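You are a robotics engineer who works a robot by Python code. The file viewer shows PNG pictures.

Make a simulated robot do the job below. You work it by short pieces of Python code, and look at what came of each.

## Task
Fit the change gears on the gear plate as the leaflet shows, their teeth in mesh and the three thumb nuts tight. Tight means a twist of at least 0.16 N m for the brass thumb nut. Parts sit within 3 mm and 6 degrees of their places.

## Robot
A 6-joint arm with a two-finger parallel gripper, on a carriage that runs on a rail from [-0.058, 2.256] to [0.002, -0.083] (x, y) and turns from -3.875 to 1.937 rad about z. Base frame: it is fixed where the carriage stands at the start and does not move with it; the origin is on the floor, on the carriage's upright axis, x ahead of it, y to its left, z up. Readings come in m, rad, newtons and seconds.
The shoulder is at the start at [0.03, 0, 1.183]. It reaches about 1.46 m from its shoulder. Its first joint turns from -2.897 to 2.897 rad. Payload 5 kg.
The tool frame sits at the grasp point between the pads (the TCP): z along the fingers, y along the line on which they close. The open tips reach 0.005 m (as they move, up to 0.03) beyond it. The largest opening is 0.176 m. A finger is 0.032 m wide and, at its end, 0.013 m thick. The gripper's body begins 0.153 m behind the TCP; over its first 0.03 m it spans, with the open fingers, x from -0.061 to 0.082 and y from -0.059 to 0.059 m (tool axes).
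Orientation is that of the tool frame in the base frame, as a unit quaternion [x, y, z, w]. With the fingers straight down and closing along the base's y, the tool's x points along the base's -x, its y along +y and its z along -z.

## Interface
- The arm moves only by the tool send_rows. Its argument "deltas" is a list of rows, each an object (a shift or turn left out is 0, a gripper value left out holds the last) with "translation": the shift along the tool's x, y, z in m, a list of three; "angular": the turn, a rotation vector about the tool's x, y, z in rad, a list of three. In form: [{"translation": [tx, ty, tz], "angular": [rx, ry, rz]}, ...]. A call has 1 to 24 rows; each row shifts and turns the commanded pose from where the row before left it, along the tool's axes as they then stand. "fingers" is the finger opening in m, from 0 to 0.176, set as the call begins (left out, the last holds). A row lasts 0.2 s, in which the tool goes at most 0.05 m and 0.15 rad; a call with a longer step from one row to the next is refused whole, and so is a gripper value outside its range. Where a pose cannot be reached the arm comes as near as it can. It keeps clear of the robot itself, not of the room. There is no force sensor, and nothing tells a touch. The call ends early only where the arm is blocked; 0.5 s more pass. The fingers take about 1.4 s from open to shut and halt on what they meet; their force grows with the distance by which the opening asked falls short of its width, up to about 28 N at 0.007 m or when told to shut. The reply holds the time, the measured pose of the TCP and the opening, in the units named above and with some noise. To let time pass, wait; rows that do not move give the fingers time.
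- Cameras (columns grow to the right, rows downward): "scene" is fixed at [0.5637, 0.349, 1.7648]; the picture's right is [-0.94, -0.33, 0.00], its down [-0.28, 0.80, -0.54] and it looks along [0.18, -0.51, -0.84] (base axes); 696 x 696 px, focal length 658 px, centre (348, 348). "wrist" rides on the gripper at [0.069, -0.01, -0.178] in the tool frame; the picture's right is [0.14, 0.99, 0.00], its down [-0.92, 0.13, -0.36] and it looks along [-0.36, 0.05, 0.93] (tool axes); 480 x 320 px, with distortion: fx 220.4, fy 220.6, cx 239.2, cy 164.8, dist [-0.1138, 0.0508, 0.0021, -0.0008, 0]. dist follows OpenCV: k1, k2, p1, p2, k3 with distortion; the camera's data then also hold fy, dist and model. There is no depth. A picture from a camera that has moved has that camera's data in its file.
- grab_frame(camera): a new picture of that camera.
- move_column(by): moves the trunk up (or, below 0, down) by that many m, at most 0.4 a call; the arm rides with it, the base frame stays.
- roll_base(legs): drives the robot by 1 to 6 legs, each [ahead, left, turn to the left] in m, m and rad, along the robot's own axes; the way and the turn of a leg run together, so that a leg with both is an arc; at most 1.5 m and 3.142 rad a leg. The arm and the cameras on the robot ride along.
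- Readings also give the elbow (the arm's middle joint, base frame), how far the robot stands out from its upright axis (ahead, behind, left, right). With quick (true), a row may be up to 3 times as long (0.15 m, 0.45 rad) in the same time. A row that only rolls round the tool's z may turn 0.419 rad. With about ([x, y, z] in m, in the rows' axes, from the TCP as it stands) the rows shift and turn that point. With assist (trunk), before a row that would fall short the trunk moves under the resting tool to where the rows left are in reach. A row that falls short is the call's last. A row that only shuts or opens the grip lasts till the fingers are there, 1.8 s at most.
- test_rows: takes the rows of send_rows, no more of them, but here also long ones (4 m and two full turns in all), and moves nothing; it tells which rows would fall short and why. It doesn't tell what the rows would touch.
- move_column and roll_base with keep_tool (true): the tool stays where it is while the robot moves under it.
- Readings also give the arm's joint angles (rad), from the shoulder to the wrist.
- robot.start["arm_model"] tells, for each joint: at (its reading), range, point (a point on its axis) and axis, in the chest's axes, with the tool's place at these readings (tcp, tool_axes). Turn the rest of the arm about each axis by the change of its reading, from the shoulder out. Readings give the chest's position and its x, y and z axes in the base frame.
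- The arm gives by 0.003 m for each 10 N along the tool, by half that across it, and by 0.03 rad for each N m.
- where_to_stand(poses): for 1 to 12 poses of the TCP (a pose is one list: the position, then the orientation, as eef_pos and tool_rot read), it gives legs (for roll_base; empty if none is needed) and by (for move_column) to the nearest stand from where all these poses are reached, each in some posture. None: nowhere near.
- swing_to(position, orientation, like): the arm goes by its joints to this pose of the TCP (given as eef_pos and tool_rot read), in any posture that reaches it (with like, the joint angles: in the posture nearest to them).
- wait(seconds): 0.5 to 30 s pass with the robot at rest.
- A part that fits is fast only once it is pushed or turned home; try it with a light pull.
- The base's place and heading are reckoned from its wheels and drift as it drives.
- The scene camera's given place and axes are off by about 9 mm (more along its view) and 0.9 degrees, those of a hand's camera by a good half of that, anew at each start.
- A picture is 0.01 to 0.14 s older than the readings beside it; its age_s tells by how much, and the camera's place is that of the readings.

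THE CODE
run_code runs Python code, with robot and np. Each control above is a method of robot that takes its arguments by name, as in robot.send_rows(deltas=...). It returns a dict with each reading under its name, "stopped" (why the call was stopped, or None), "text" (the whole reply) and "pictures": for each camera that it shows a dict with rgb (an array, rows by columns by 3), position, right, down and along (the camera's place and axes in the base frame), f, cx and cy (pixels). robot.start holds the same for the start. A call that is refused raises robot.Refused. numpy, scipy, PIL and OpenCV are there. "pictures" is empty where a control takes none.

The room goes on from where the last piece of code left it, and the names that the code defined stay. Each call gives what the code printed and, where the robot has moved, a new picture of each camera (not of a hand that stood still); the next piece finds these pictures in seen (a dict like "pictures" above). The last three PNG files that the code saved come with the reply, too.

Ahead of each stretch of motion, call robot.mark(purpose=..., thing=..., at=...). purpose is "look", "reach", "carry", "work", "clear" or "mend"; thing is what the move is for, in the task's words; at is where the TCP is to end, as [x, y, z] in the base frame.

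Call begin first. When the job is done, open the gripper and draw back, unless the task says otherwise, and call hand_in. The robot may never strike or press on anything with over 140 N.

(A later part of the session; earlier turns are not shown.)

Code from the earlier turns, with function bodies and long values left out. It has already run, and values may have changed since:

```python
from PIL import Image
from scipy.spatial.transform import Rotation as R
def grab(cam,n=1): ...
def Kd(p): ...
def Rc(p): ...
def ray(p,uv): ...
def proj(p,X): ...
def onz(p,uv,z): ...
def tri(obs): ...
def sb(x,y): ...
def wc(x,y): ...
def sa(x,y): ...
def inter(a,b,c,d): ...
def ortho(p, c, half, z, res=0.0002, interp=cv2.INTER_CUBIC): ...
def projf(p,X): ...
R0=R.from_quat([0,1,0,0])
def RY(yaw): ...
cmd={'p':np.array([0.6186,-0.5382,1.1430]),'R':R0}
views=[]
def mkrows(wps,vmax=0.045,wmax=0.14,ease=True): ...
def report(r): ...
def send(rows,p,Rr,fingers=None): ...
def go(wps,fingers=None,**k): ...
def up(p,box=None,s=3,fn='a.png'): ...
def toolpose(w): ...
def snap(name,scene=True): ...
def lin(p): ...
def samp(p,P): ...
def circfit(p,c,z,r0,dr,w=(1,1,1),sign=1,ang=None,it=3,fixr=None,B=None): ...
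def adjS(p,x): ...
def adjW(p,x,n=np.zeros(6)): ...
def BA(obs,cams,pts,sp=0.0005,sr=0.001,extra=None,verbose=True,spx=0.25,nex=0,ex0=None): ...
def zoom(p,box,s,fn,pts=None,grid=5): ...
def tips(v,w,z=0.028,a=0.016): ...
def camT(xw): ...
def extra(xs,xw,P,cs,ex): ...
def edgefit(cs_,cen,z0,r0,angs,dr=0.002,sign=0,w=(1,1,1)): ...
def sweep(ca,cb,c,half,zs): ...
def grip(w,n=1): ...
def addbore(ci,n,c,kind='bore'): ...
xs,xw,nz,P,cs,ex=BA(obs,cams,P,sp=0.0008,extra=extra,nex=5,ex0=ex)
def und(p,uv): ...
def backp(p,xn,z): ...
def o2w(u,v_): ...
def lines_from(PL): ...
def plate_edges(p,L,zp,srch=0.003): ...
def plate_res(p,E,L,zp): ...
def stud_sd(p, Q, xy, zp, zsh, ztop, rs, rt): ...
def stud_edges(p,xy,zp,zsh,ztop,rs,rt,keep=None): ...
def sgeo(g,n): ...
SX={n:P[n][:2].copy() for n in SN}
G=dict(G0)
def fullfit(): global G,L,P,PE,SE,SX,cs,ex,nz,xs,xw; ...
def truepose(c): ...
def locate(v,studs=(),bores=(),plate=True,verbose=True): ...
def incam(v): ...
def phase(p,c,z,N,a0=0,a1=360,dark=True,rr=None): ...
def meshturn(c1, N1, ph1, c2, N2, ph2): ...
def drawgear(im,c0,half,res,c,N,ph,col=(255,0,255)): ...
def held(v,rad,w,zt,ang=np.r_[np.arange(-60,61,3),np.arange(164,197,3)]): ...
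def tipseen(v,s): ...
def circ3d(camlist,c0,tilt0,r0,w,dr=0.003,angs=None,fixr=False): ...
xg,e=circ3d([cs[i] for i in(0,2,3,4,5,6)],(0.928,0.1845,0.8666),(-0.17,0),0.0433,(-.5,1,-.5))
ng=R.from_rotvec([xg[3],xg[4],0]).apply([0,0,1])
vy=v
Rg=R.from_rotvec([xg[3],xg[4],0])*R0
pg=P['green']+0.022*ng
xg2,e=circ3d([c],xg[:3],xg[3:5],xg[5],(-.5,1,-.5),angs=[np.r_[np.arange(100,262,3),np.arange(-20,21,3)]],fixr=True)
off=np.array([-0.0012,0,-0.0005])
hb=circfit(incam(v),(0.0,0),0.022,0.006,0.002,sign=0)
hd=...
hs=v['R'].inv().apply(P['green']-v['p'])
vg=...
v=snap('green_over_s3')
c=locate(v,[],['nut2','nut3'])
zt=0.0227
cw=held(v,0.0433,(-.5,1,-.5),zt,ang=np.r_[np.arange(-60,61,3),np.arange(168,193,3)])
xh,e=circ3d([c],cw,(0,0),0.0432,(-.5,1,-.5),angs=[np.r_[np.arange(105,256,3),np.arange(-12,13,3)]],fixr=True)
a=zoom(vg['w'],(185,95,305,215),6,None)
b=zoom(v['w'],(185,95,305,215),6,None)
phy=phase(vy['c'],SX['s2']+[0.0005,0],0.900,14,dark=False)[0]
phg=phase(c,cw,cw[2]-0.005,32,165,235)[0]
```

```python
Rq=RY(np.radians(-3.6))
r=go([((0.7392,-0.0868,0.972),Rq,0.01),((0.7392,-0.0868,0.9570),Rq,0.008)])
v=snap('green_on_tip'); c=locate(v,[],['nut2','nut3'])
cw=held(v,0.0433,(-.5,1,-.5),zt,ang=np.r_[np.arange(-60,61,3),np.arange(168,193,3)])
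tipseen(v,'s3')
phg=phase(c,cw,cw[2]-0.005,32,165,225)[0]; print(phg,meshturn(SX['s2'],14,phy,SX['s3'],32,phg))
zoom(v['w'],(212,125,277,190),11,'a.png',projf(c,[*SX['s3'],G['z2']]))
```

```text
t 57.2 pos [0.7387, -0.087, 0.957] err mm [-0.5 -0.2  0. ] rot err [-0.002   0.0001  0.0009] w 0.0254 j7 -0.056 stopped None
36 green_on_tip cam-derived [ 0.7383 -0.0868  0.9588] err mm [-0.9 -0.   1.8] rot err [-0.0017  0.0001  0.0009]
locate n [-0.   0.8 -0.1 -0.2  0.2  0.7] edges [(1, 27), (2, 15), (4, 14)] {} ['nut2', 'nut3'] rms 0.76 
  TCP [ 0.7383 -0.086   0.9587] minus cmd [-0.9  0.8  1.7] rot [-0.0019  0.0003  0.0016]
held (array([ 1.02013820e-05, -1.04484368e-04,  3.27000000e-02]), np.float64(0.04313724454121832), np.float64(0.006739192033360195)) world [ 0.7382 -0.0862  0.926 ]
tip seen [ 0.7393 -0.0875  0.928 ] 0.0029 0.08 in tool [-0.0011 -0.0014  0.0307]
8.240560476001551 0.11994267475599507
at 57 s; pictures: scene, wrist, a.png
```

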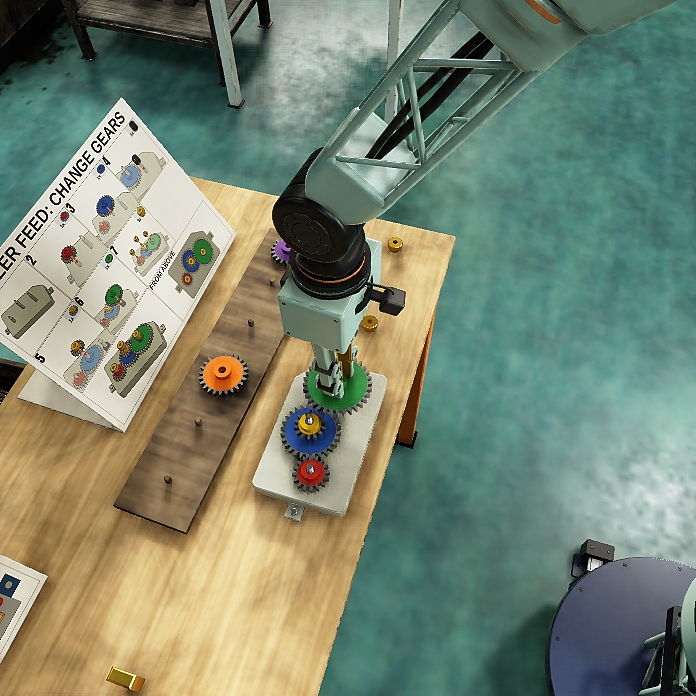

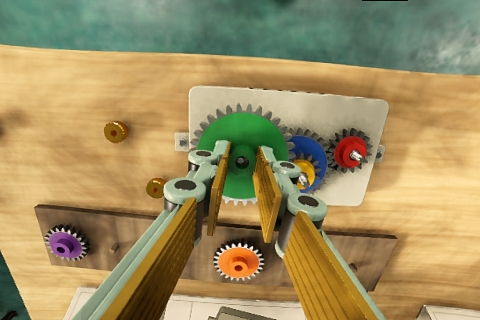

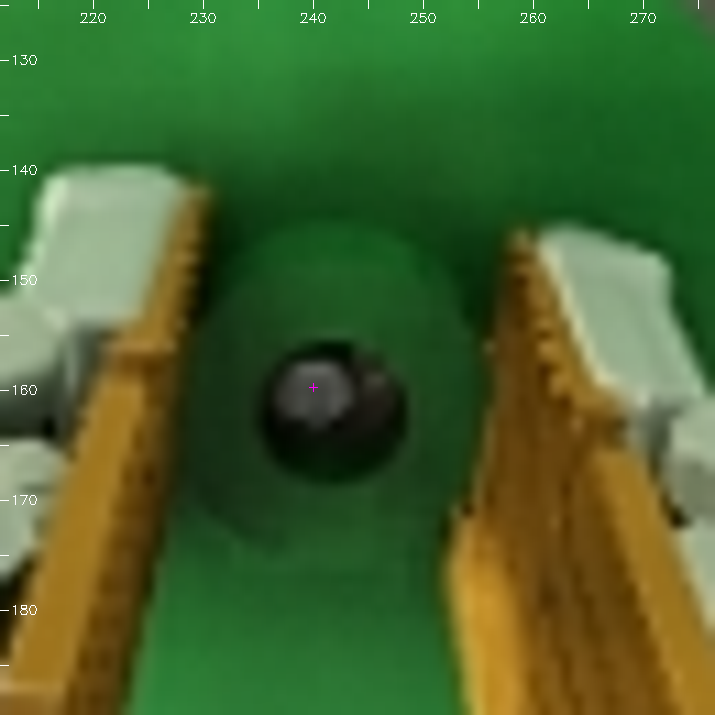

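```python
r=go([((0.7400,-0.0881,0.9545),Rq,0.01)])
v=snap('green_on_tip2'); c=locate(v,[],['nut2','nut3'])
t=tipseen(v,'s3'); d=v['R'].inv().apply(t-v['p'])
if np.linalg.norm(d[:2]-[-0.0002,-0.0001])<0.0008:
    r=go([((0.7400,-0.0881,0.9335),Rq,0.0045)])
    v=snap('green_down'); c=locate(v,[],['nut2','nut3'])
    cw=held(v,0.0433,(-.5,1,-.5),zt,ang=np.r_[np.arange(-60,61,3),np.arange(168,193,3)])
zoom(v['w'],(190,100,360,210),8,'a.png',projf(c,[*SX['s3'],G['z2']]))
zoom(v['s'],(280,360,380,460),10,'b.png')
```

```text
t 57.8 pos [0.739, -0.0891, 0.9556] err mm [-1.  -1.   1.1] rot err [-0.0019  0.0021  0.0009] w 0.0254 j7 -0.059 stopped None
37 green_on_tip2 cam-derived [ 0.7391 -0.089   0.9557] err mm [-0.9 -0.9  1.2] rot err [-0.0018  0.0015  0.0019]
locate n [ 0.8  1.5  0.5  0.1 -0.   0.2] edges [(1, 27), (2, 15), (4, 12)] {} ['nut2', 'nut3'] rms 0.65 
  TCP [ 0.7399 -0.0875  0.9562] minus cmd [-0.1  0.6  1.7] rot [-0.0017  0.0015  0.0021]
tip seen [ 0.7392 -0.0873  0.928 ] 0.003 0.08 in tool [0.0007 0.0002 0.0282]
at 58 s; pictures: scene, wrist, a.png, b.png
```

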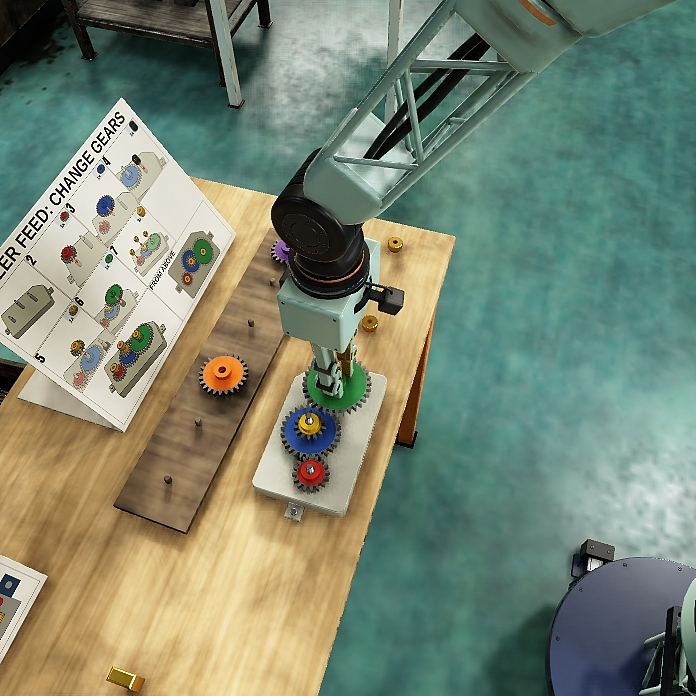

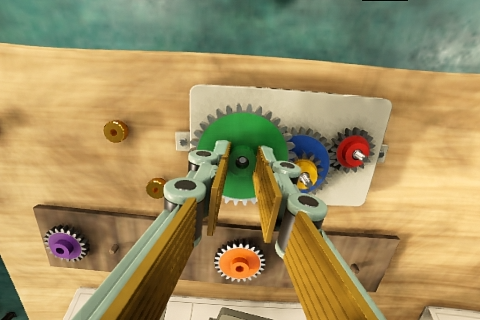

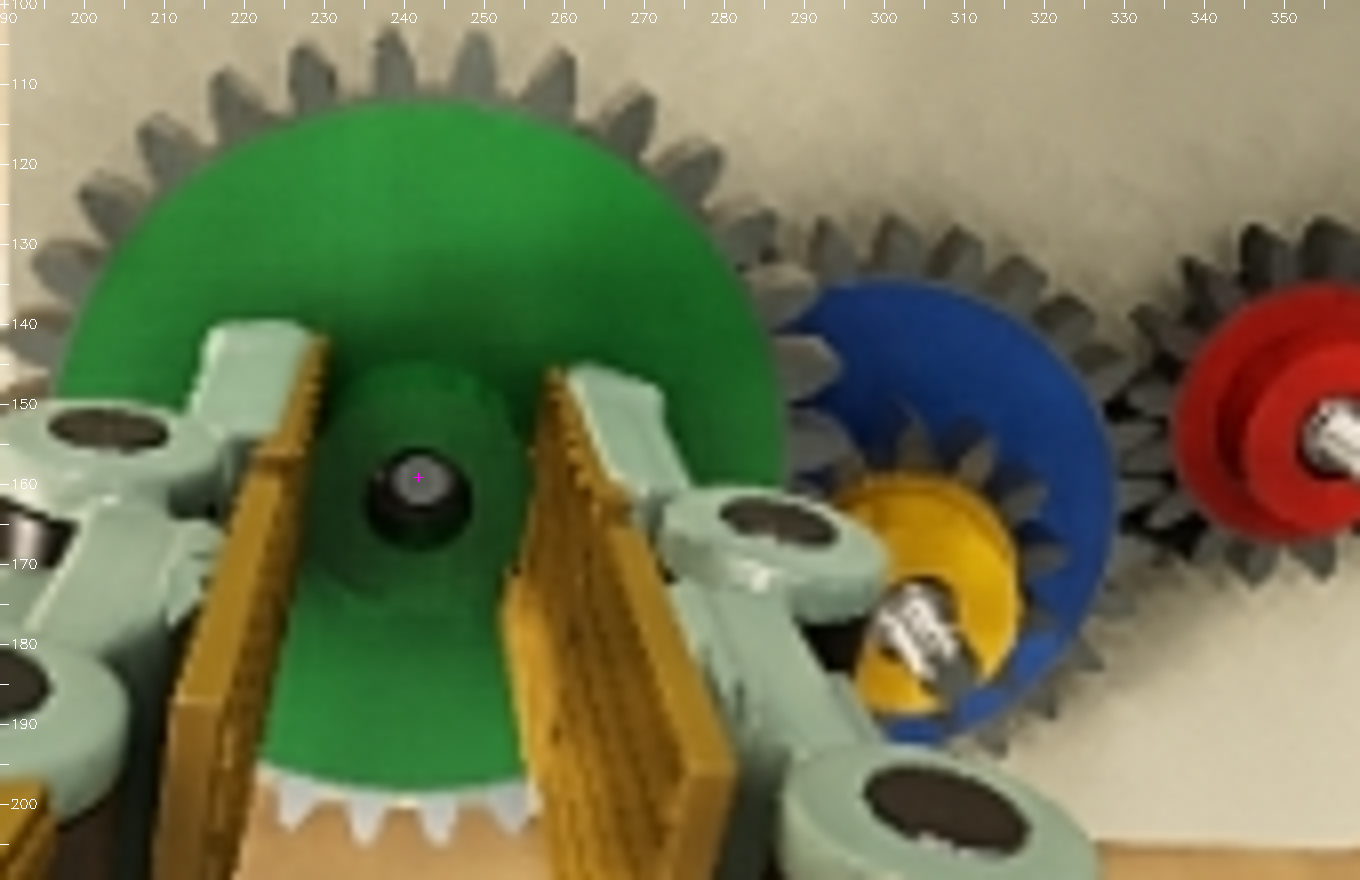

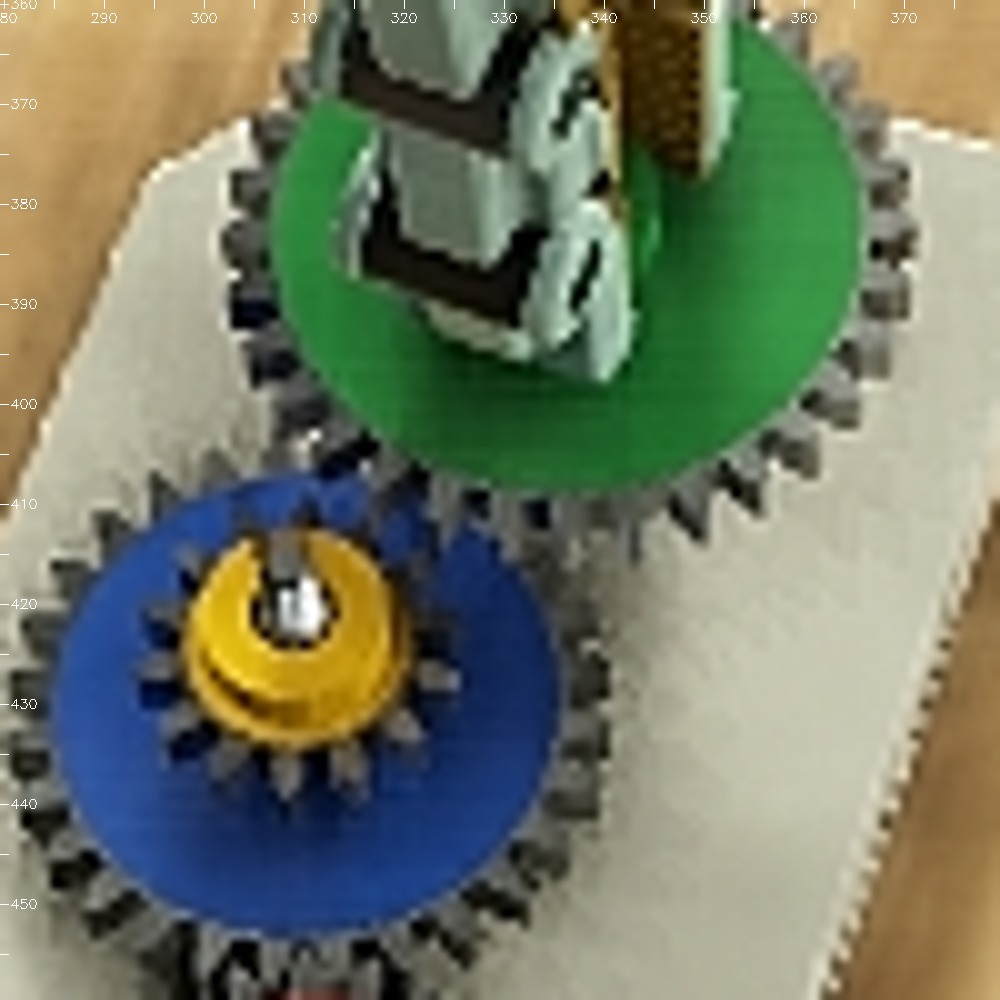

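```python
r=go([((0.7394,-0.0879,0.9515),Rq,0.003),((0.7394,-0.0879,0.9332),Rq,0.0046)])
v=snap('green_down'); c=locate(v,[],['nut2','nut3'])
cw=held(v,0.0433,(-.5,1,-.5),zt,ang=np.r_[np.arange(-60,61,3),np.arange(168,193,3)])
zoom(v['w'],(190,100,360,210),8,'a.png',projf(c,[*SX['s3'],G['z2']]))
zoom(v['s'],(280,360,380,460),10,'b.png')
```

```text
t 59.3 pos [0.7379, -0.087, 0.9343] err mm [-1.5  0.9  1.1] rot err [0.0001 0.002  0.0048] w 0.025 j7 -0.063 stopped None
38 green_down cam-derived [ 0.7386 -0.0893  0.9371] err mm [-0.8 -1.4  3.9] rot err [-0.     -0.      0.0027]
locate n [ 0.4  1.5 -1.5 -0.3  0.  -0.2] edges [(1, 27), (2, 26), (4, 13)] {} ['nut2'] rms 0.74 
  TCP [ 0.7389 -0.0878  0.9356] minus cmd [-0.5  0.1  2.4] rot [-0.0003  0.      0.0025]
held (array([ 2.78792363e-04, -3.98843473e-05,  3.27000000e-02]), np.float64(0.04299722736010502), np.float64(0.0820951808288168)) world [ 0.7387 -0.0879  0.9029]
at 59 s; pictures: scene, wrist, a.png, b.png
```

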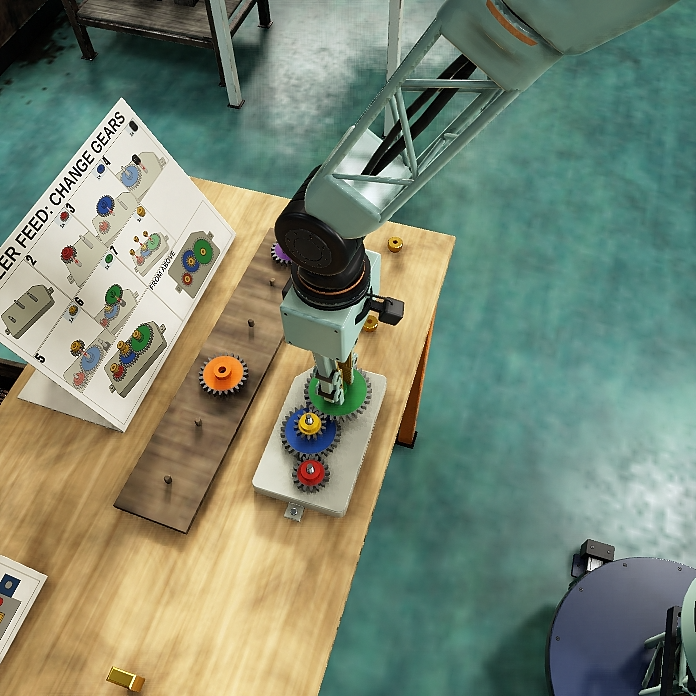

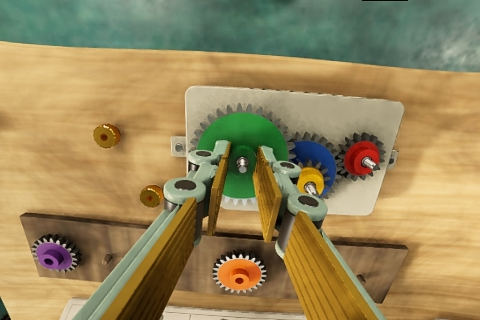

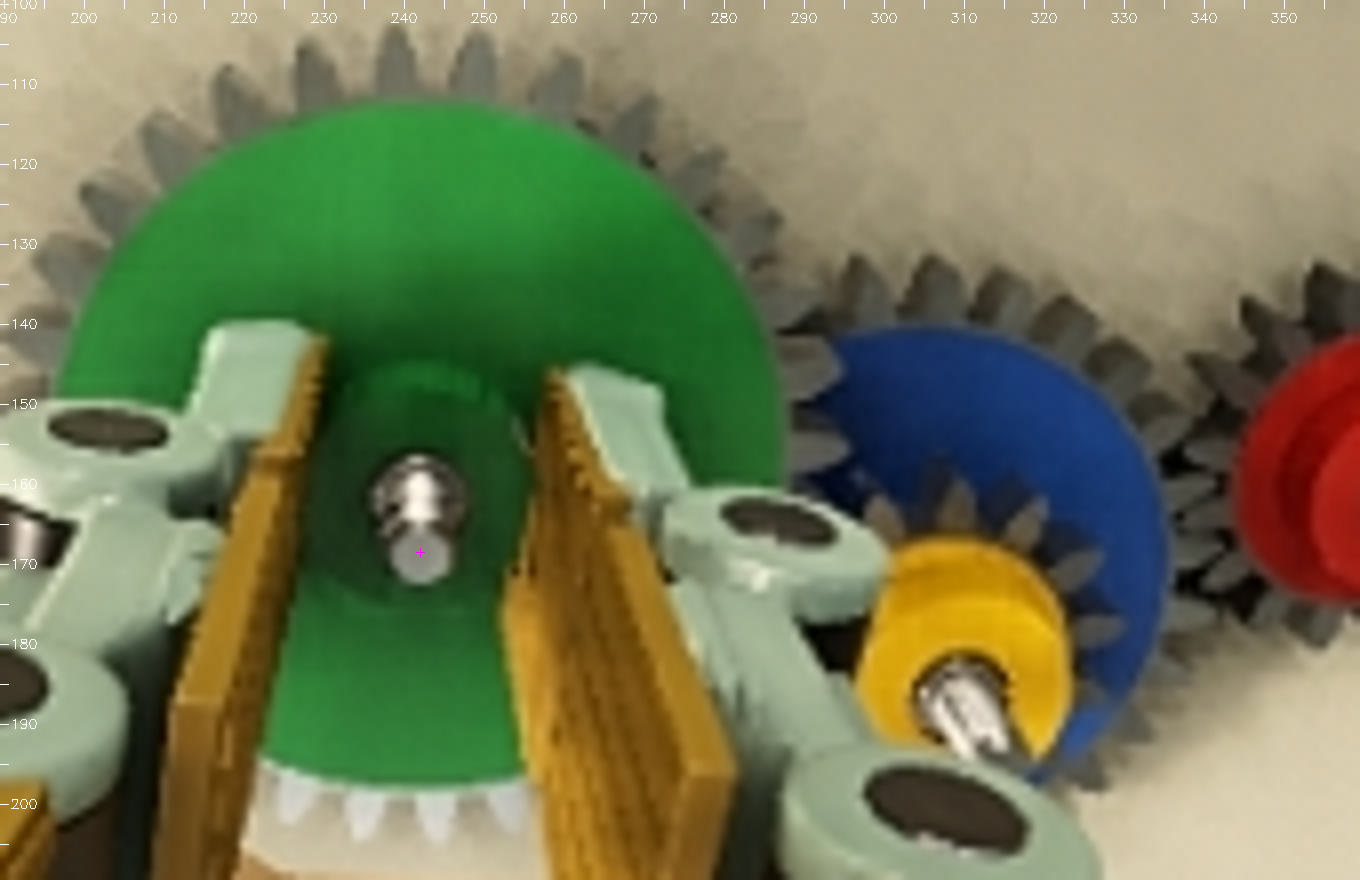

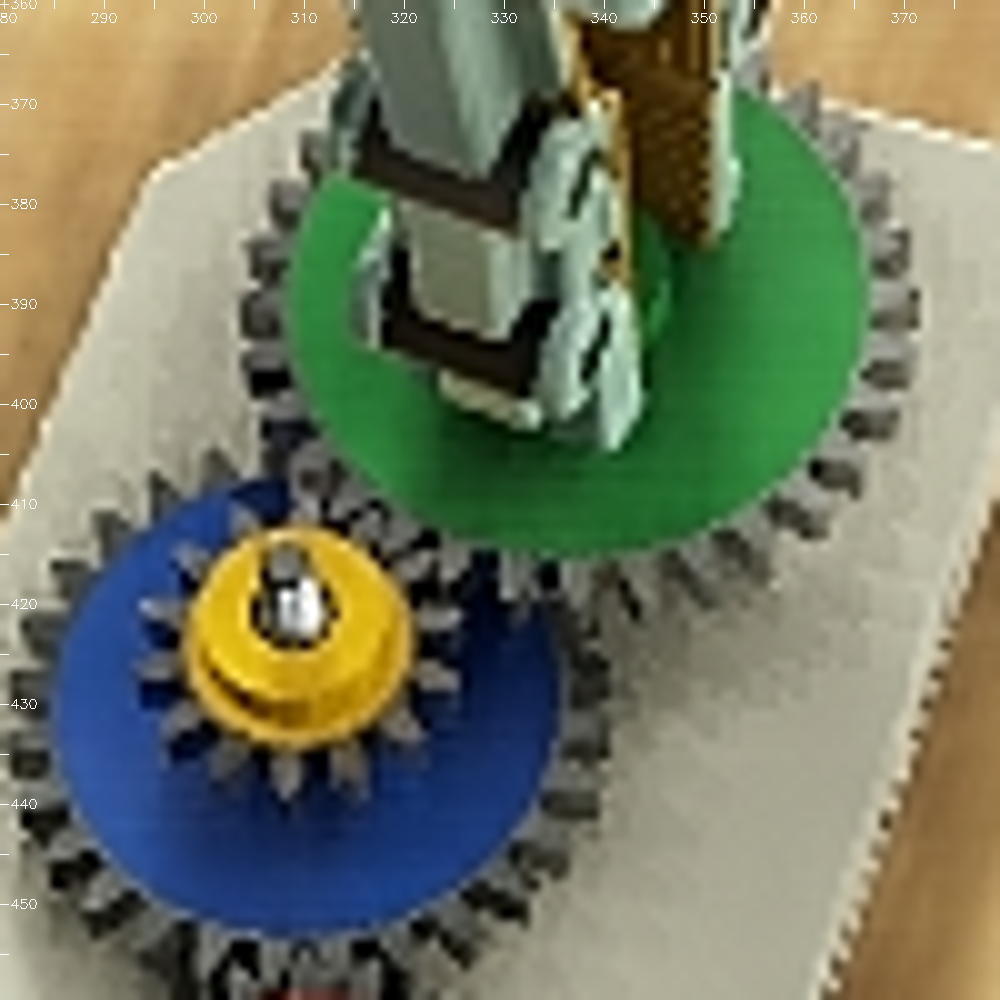

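```python
ims=[]
for vi,n in [(23,'nut2'),(19,'nut2'),(19,'nut1'),(26,'nut2'),(26,'nut1'),(26,'nut3'),(8,'nut3'),(12,'nut3')]:
    c_=views[vi]['c']; u,w_=projf(c_,P[n]-[0,0,0.008])[0].astype(int)
    ims.append(zoom(c_,(u-22,w_-22,u+22,w_+22),9,None,grid=0))
Image.fromarray(np.vstack([np.hstack(ims[:4]),np.hstack(ims[4:])])).save('a.png')
for vi,n in [(26,'nut2'),(26,'nut1'),(12,'nut3'),(19,'nut1')]:
    print(n,circfit(views[vi]['c'],P[n],P[n][2],0.014,0.003,sign=0))
# leaflet close view
for vi in (3,4,11): up(views[vi]['w'],(0,160,260,320),5,'b.png') if vi==3 else None
```

```text
nut2 (array([ 0.73885028, -0.24369574,  0.86623674]), np.float64(0.012312959194434165), np.float64(0.08288754551323121))
nut1 (array([ 0.74898533, -0.42211256,  0.86618096]), np.float64(0.013022112081424442), np.float64(0.13320971491884798))
nut3 (array([ 0.8134289 , -0.19564859,  0.86629424]), np.float64(0.013034504030067895), np.float64(0.16225047292797873))
nut1 (array([ 0.74874732, -0.42248796,  0.86618096]), np.float64(0.012400311940779105), np.float64(0.15436893408484176))
at 59 s; pictures: a.png, b.png
```

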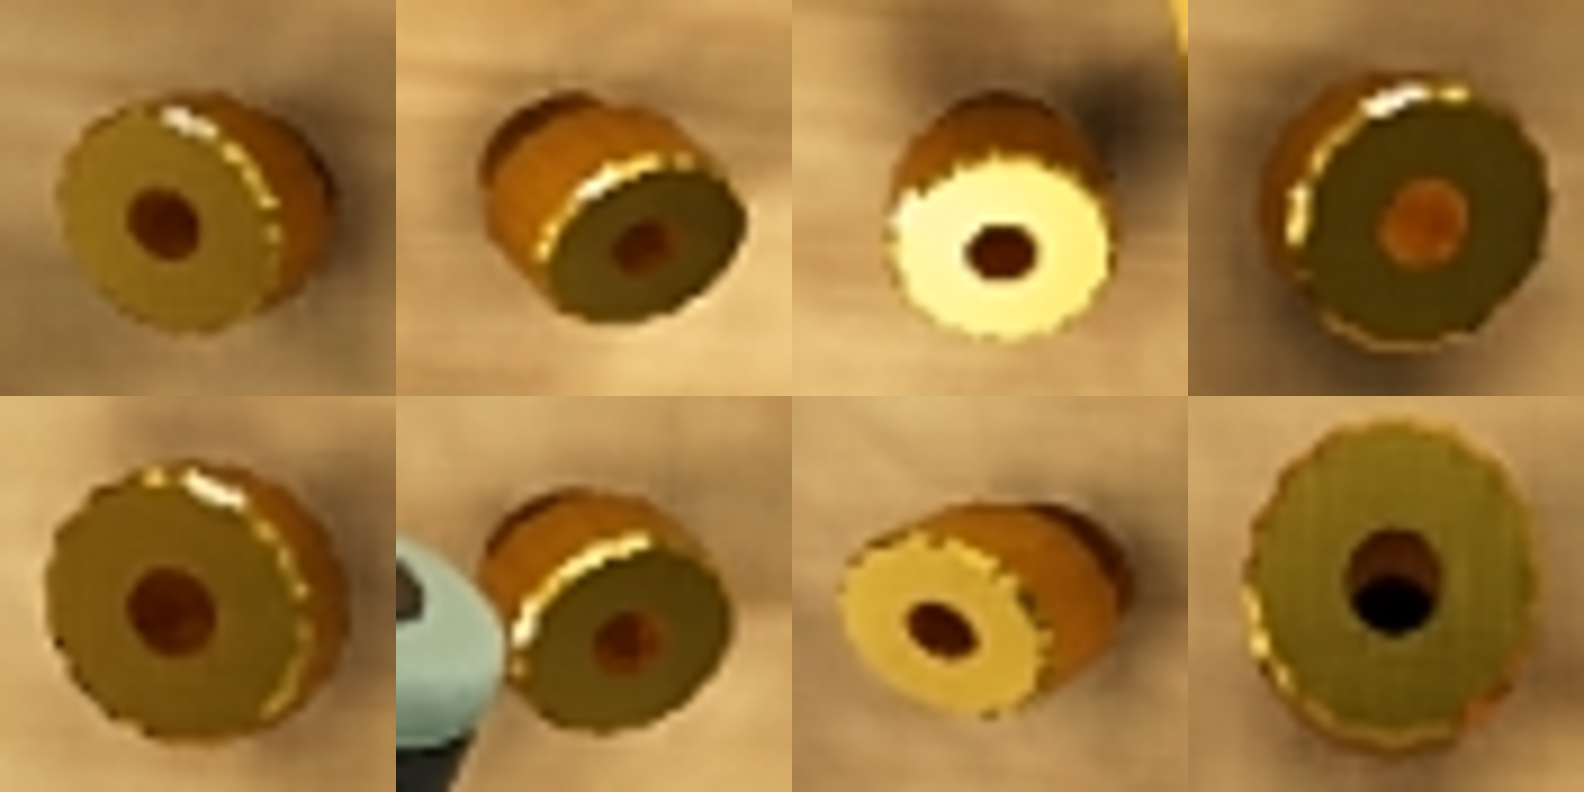

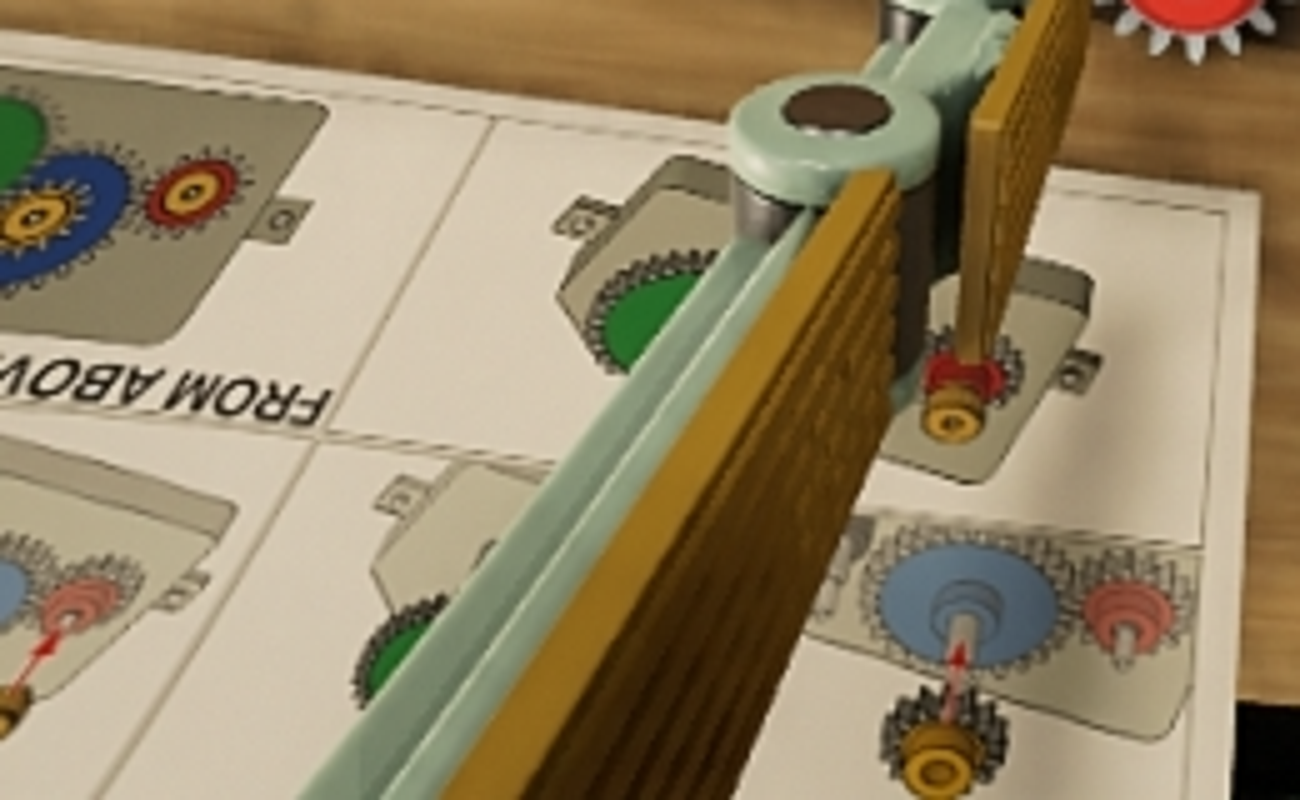

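```python
C=camT(xw)
for nm_,uv in [('knuckle1 out',(175.5,155)),('knuckle1 in',(203,154)),('knuckle1 ctr',(190.5,151)),('tip out',(205.5,139.5)),('knuckle2 out',(146,188)),('knuckle2 ctr',(167,182))]:
    o,d=ray(C,uv); print(nm_,(o+d*(0.018-o[0])/d[0]).round(4))
robot.mark(purpose='clear',thing='green gear',at=[0.739,-0.088,0.975])
r=grip(0.040)
r=go([((0.7394,-0.0879,0.95),Rq,0.03),((0.7394,-0.0890,0.975),RY(0.05))])
v=snap('green_left'); c=locate(v,[],['nut2','nut3'])
zoom(v['w'],(185,90,385,200),7,'a.png',projf(c,[[*SX['s2'],G['z2']],[*SX['s1'],G['z1']],[*SX['s3'],G['z2']]]))
robot.mark(purpose='reach',thing='thumb nut',at=[0.813,-0.195,0.886])
r=go([((0.765,-0.125,0.98),RY(0.45)),((0.805,-0.185,0.95),RY(1.0)),((0.8129,-0.1954,0.915),RY(1.28),0.02)])
v=snap('over_nut3'); c=locate(v,[],['nut2','nut3','nut1'],plate=True)
zoom(v['w'],(190,110,300,200),10,'b.png',projf(c,P['nut3']))
```

```text
knuckle1 out [ 0.018  -0.0466 -0.0284]
knuckle1 in [ 0.018  -0.0299 -0.0195]
knuckle1 ctr [ 0.018  -0.0392 -0.0167]
tip out [ 0.018  -0.0337  0.0174]
knuckle2 out [ 0.018  -0.0473 -0.0753]
knuckle2 ctr [ 0.018  -0.0402 -0.0668]
t 59.9 pos [0.739, -0.0904, 0.9342] err mm [-0.4 -2.5  1. ] rot err [0.0001 0.002  0.0028] w 0.0397 j7 -0.066 stopped None
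t 60.8 pos [0.7391, -0.0913, 0.9744] err mm [-0.3 -2.3 -0.6] rot err [ 0.    -0.002 -0.004] w 0.0397 j7 -0.176 stopped None
39 green_left cam-derived [ 0.7382 -0.0903  0.976 ] err mm [-1.2 -1.3  1. ] rot err [ 0.002  -0.004  -0.0031]
locate n [ 0.6  0.3 -0.5 -0.3 -0.1  0.3] edges [(1, 27), (2, 15), (4, 13)] {} ['nut2', 'nut3'] rms 0.53 
  TCP [ 0.7387 -0.09    0.9755] minus cmd [-0.7 -1.   0.5] rot [ 0.0017 -0.0041 -0.0028]
t 63.0 pos [0.8111, -0.1974, 0.9161] err mm [-1.8 -2.   1.1] rot err [0.0016 0.0012 0.0042] w 0.0397 j7 -1.536 stopped None
40 over_nut3 cam-derived [ 0.8103 -0.1965  0.9175] err mm [-2.6 -1.1  2.5] rot err [0.0033 0.001  0.0046]
locate n [ 1.2 -0.  -1.4 -0.1 -0.3  1.5] edges [(0, 29), (2, 48)] {} ['nut2', 'nut3'] rms 0.94 
  TCP [ 0.8115 -0.1966  0.9161] minus cmd [-1.4 -1.2  1.1] rot [0.0032 0.0007 0.0061]
at 63 s; pictures: scene, wrist, a.png, b.png
```

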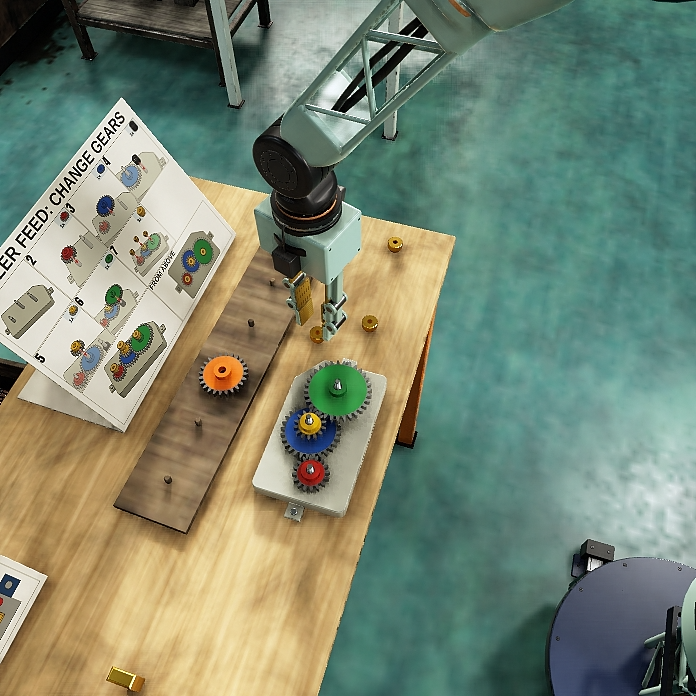

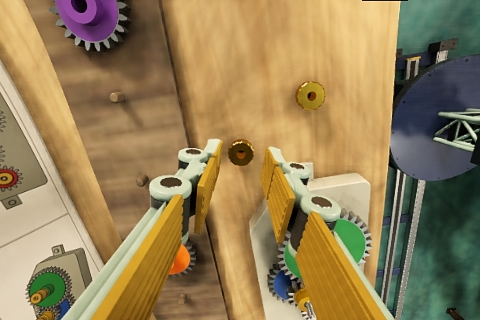

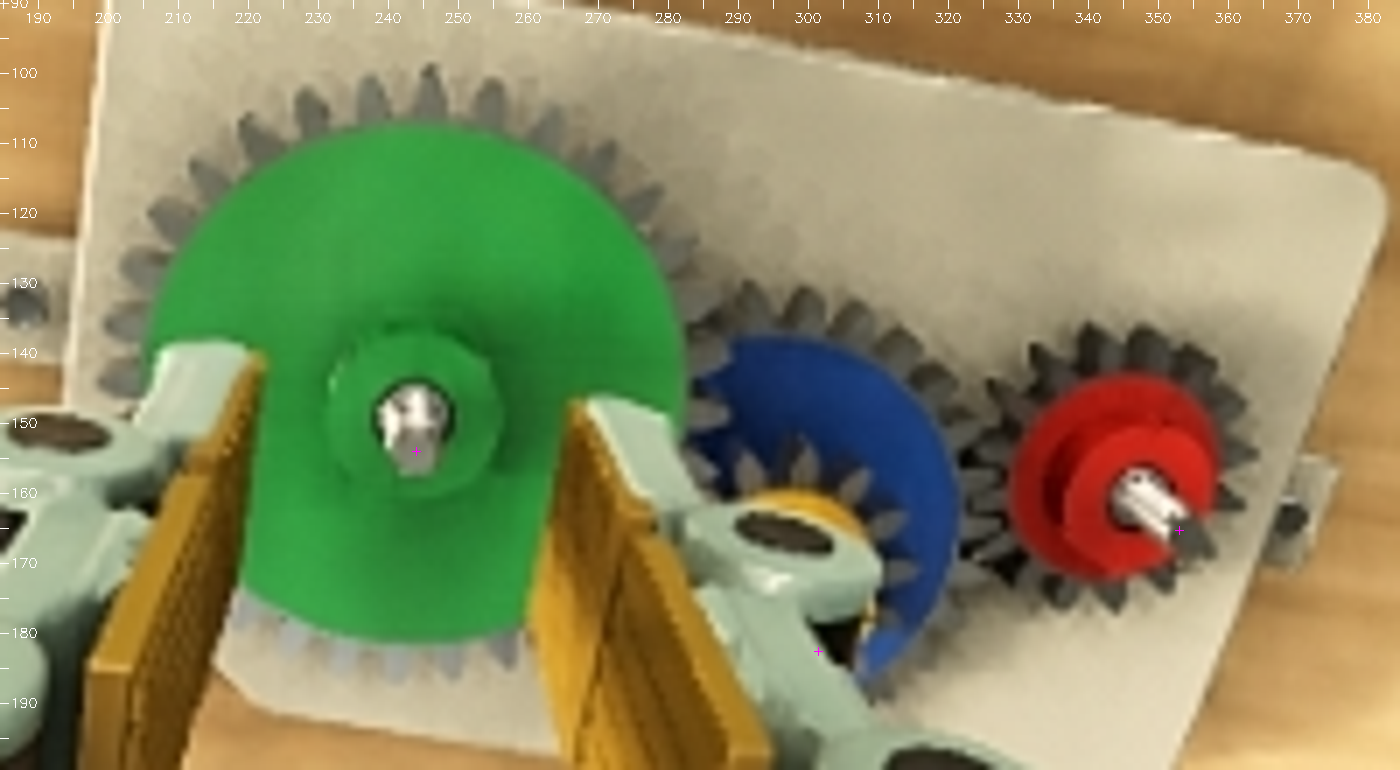

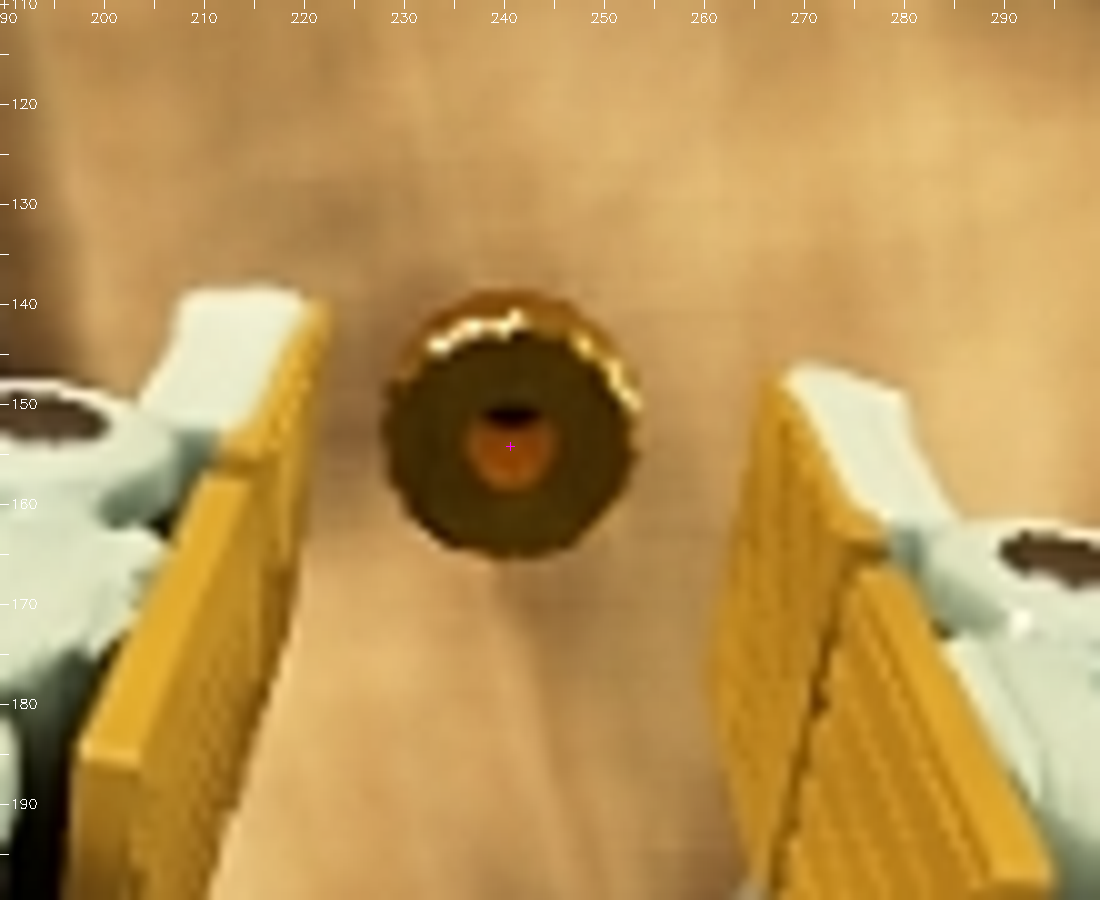

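```python
Rn=RY(1.28); print(P['nut3'])
r=go([((0.8141,-0.1946,0.897),Rn,0.02),((0.8141,-0.1946,0.8850),Rn,0.008)])
v=snap('at_nut3'); c=locate(v,[],['nut2'],plate=False)
def nutin(v,zt):
    q=incam(v)
    a=circfit(q,(0,0),zt,0.004,0.002,sign=0); b=circfit(q,a[0],zt,0.0128,0.0015,sign=0,ang=np.r_[np.arange(-50,51,4),np.arange(130,231,4)])
    print('hole',a[0].round(4),round(a[1],4),round(a[2],2),'rim',b[0].round(4),round(b[1],4),round(b[2],2)); return a[0]
ztn=v['p'][2]-0.8662; h=nutin(v,ztn)
zoom(v['w'],(210,130,280,195),12,'a.png',projf(incam(v),[0,0,ztn]))
```

```text
[ 0.81284395 -0.19527407  0.86629424]
t 63.8 pos [0.8129, -0.1944, 0.8855] err mm [-1.2  0.2  0.5] rot err [0.0016 0.0012 0.0014] w 0.0397 j7 -1.525 stopped None
41 at_nut3 cam-derived [ 0.8113 -0.1953  0.8858] err mm [-2.8 -0.7  0.8] rot err [0.0023 0.0007 0.0022]
locate n [ 2.4  0.2 -0.3  0.  -0.1  0. ] edges [] {} ['nut2'] rms 1.07 
  TCP [ 0.8137 -0.1951  0.8855] minus cmd [-0.4 -0.5  0.5] rot [0.0023 0.0006 0.0023]
hole [0.0007 0.0005 0.0193] 0.0042 0.17 rim [0.0008 0.0007 0.0193] 0.0122 0.13
at 64 s; pictures: scene, wrist, a.png
```

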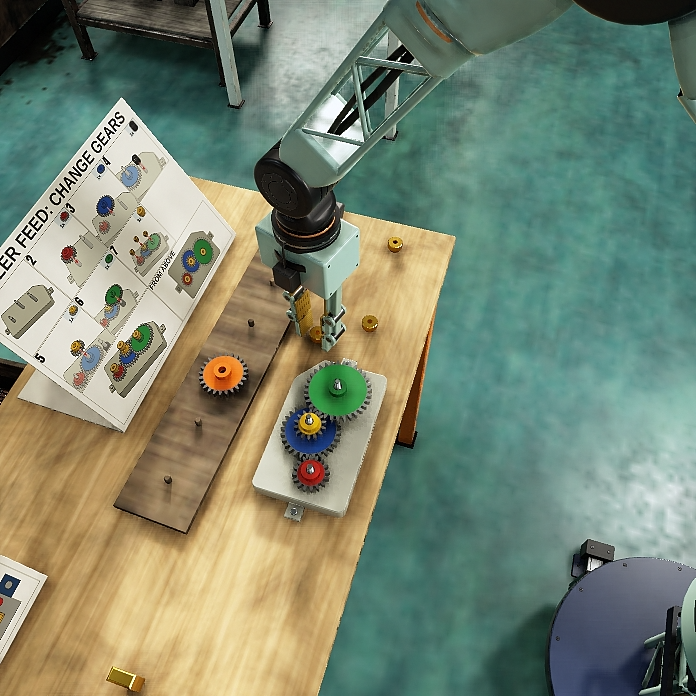

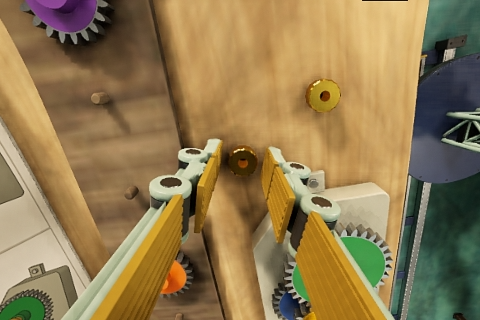

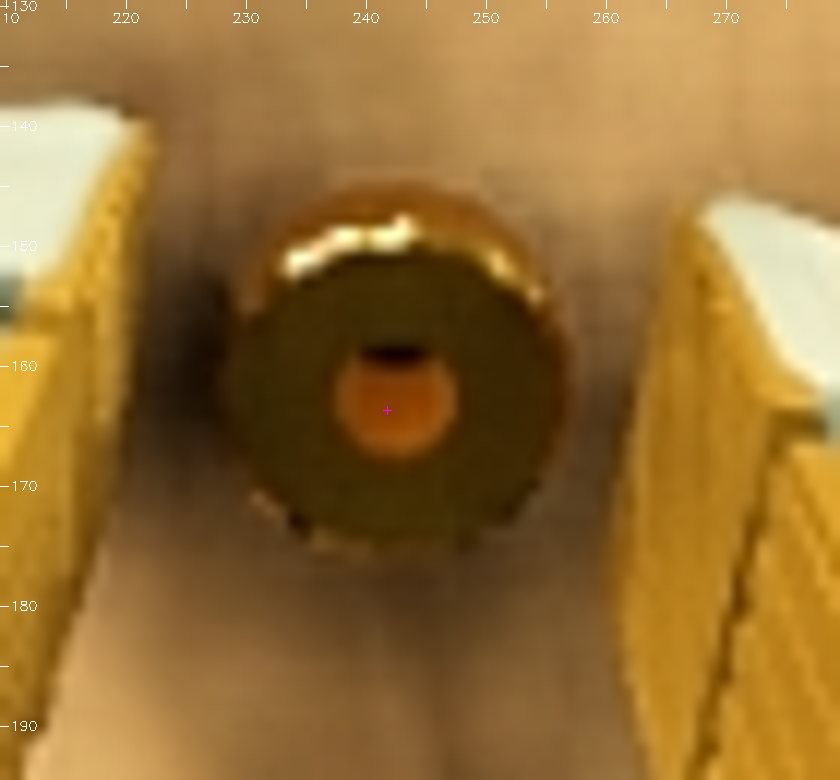

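```python
r=go([(cmd['p']+Rn.apply([0.0007,0.0004,0]),Rn)],fingers=0.0)
r=grip(0.0)
vg=snap('nut3_grip'); h=nutin(vg,ztn)
robot.mark(purpose='carry',thing='thumb nut',at=[0.7347,0.0407,0.945])
p0=cmd['p'].copy()
r=go([(p0+[0,0.002,0.03],RY(1.4),0.03),((0.808,-0.165,0.965),RY(1.68)),((0.785,-0.09,0.985),RY(2.1)),((0.745,0.015,0.98),RY(2.66)),((0.7347,0.0405,0.965),RY(2.9),0.02),((0.7347,0.0407,0.951),RY(2.9),0.01)])
v=snap('nut_over_s1'); c=locate(v,[],[]); h=nutin(v,ztn)
up(v['w'])
zoom(v['w'],(210,130,280,195),12,'b.png',projf(incam(v),[0,0,ztn]))
```

```text
t 64.6 pos [0.8131, -0.1963, 0.8857] err mm [-0.4 -1.1  0.7] rot err [0.     0.     0.0014] w 0.026 j7 -1.527 stopped None
t 64.9 pos [0.8131, -0.1963, 0.8857] err mm [-0.4 -1.1  0.7] rot err [0.     0.     0.0014] w 0.026 j7 -1.527 stopped None
42 nut3_grip cam-derived [ 0.8114 -0.1962  0.8866] err mm [-2.1 -1.1  1.6] rot err [ 0.0014  0.0005 -0.    ]
hole [0.0006 0.     0.0193] 0.0041 0.17 rim [0.0009 0.0003 0.0193] 0.0123 0.11
t 68.4 pos [0.7341, 0.0394, 0.9528] err mm [-0.6 -1.3  1.8] rot err [-0.004   0.0005  0.0011] w 0.026 j7 -2.838 stopped None
43 nut_over_s1 cam-derived [0.7327 0.0388 0.955 ] err mm [-2.  -1.9  4. ] rot err [-0.0029 -0.0017  0.0005]
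locate n [ 1.3  1.3 -1.6  0.3 -0.4  0.2] edges [(0, 38), (1, 14), (2, 53), (3, 12), (4, 4)] {} [] rms 0.58 
  TCP [0.734  0.0401 0.9534] minus cmd [-0.7 -0.6  2.4] rot [-0.0026 -0.0021  0.0007]
hole [ 0.0008 -0.0001  0.0193] 0.0043 0.07 rim [0.0006 0.0003 0.0193] 0.0129 0.14
at 68 s; pictures: scene, wrist, a.png, b.png
```

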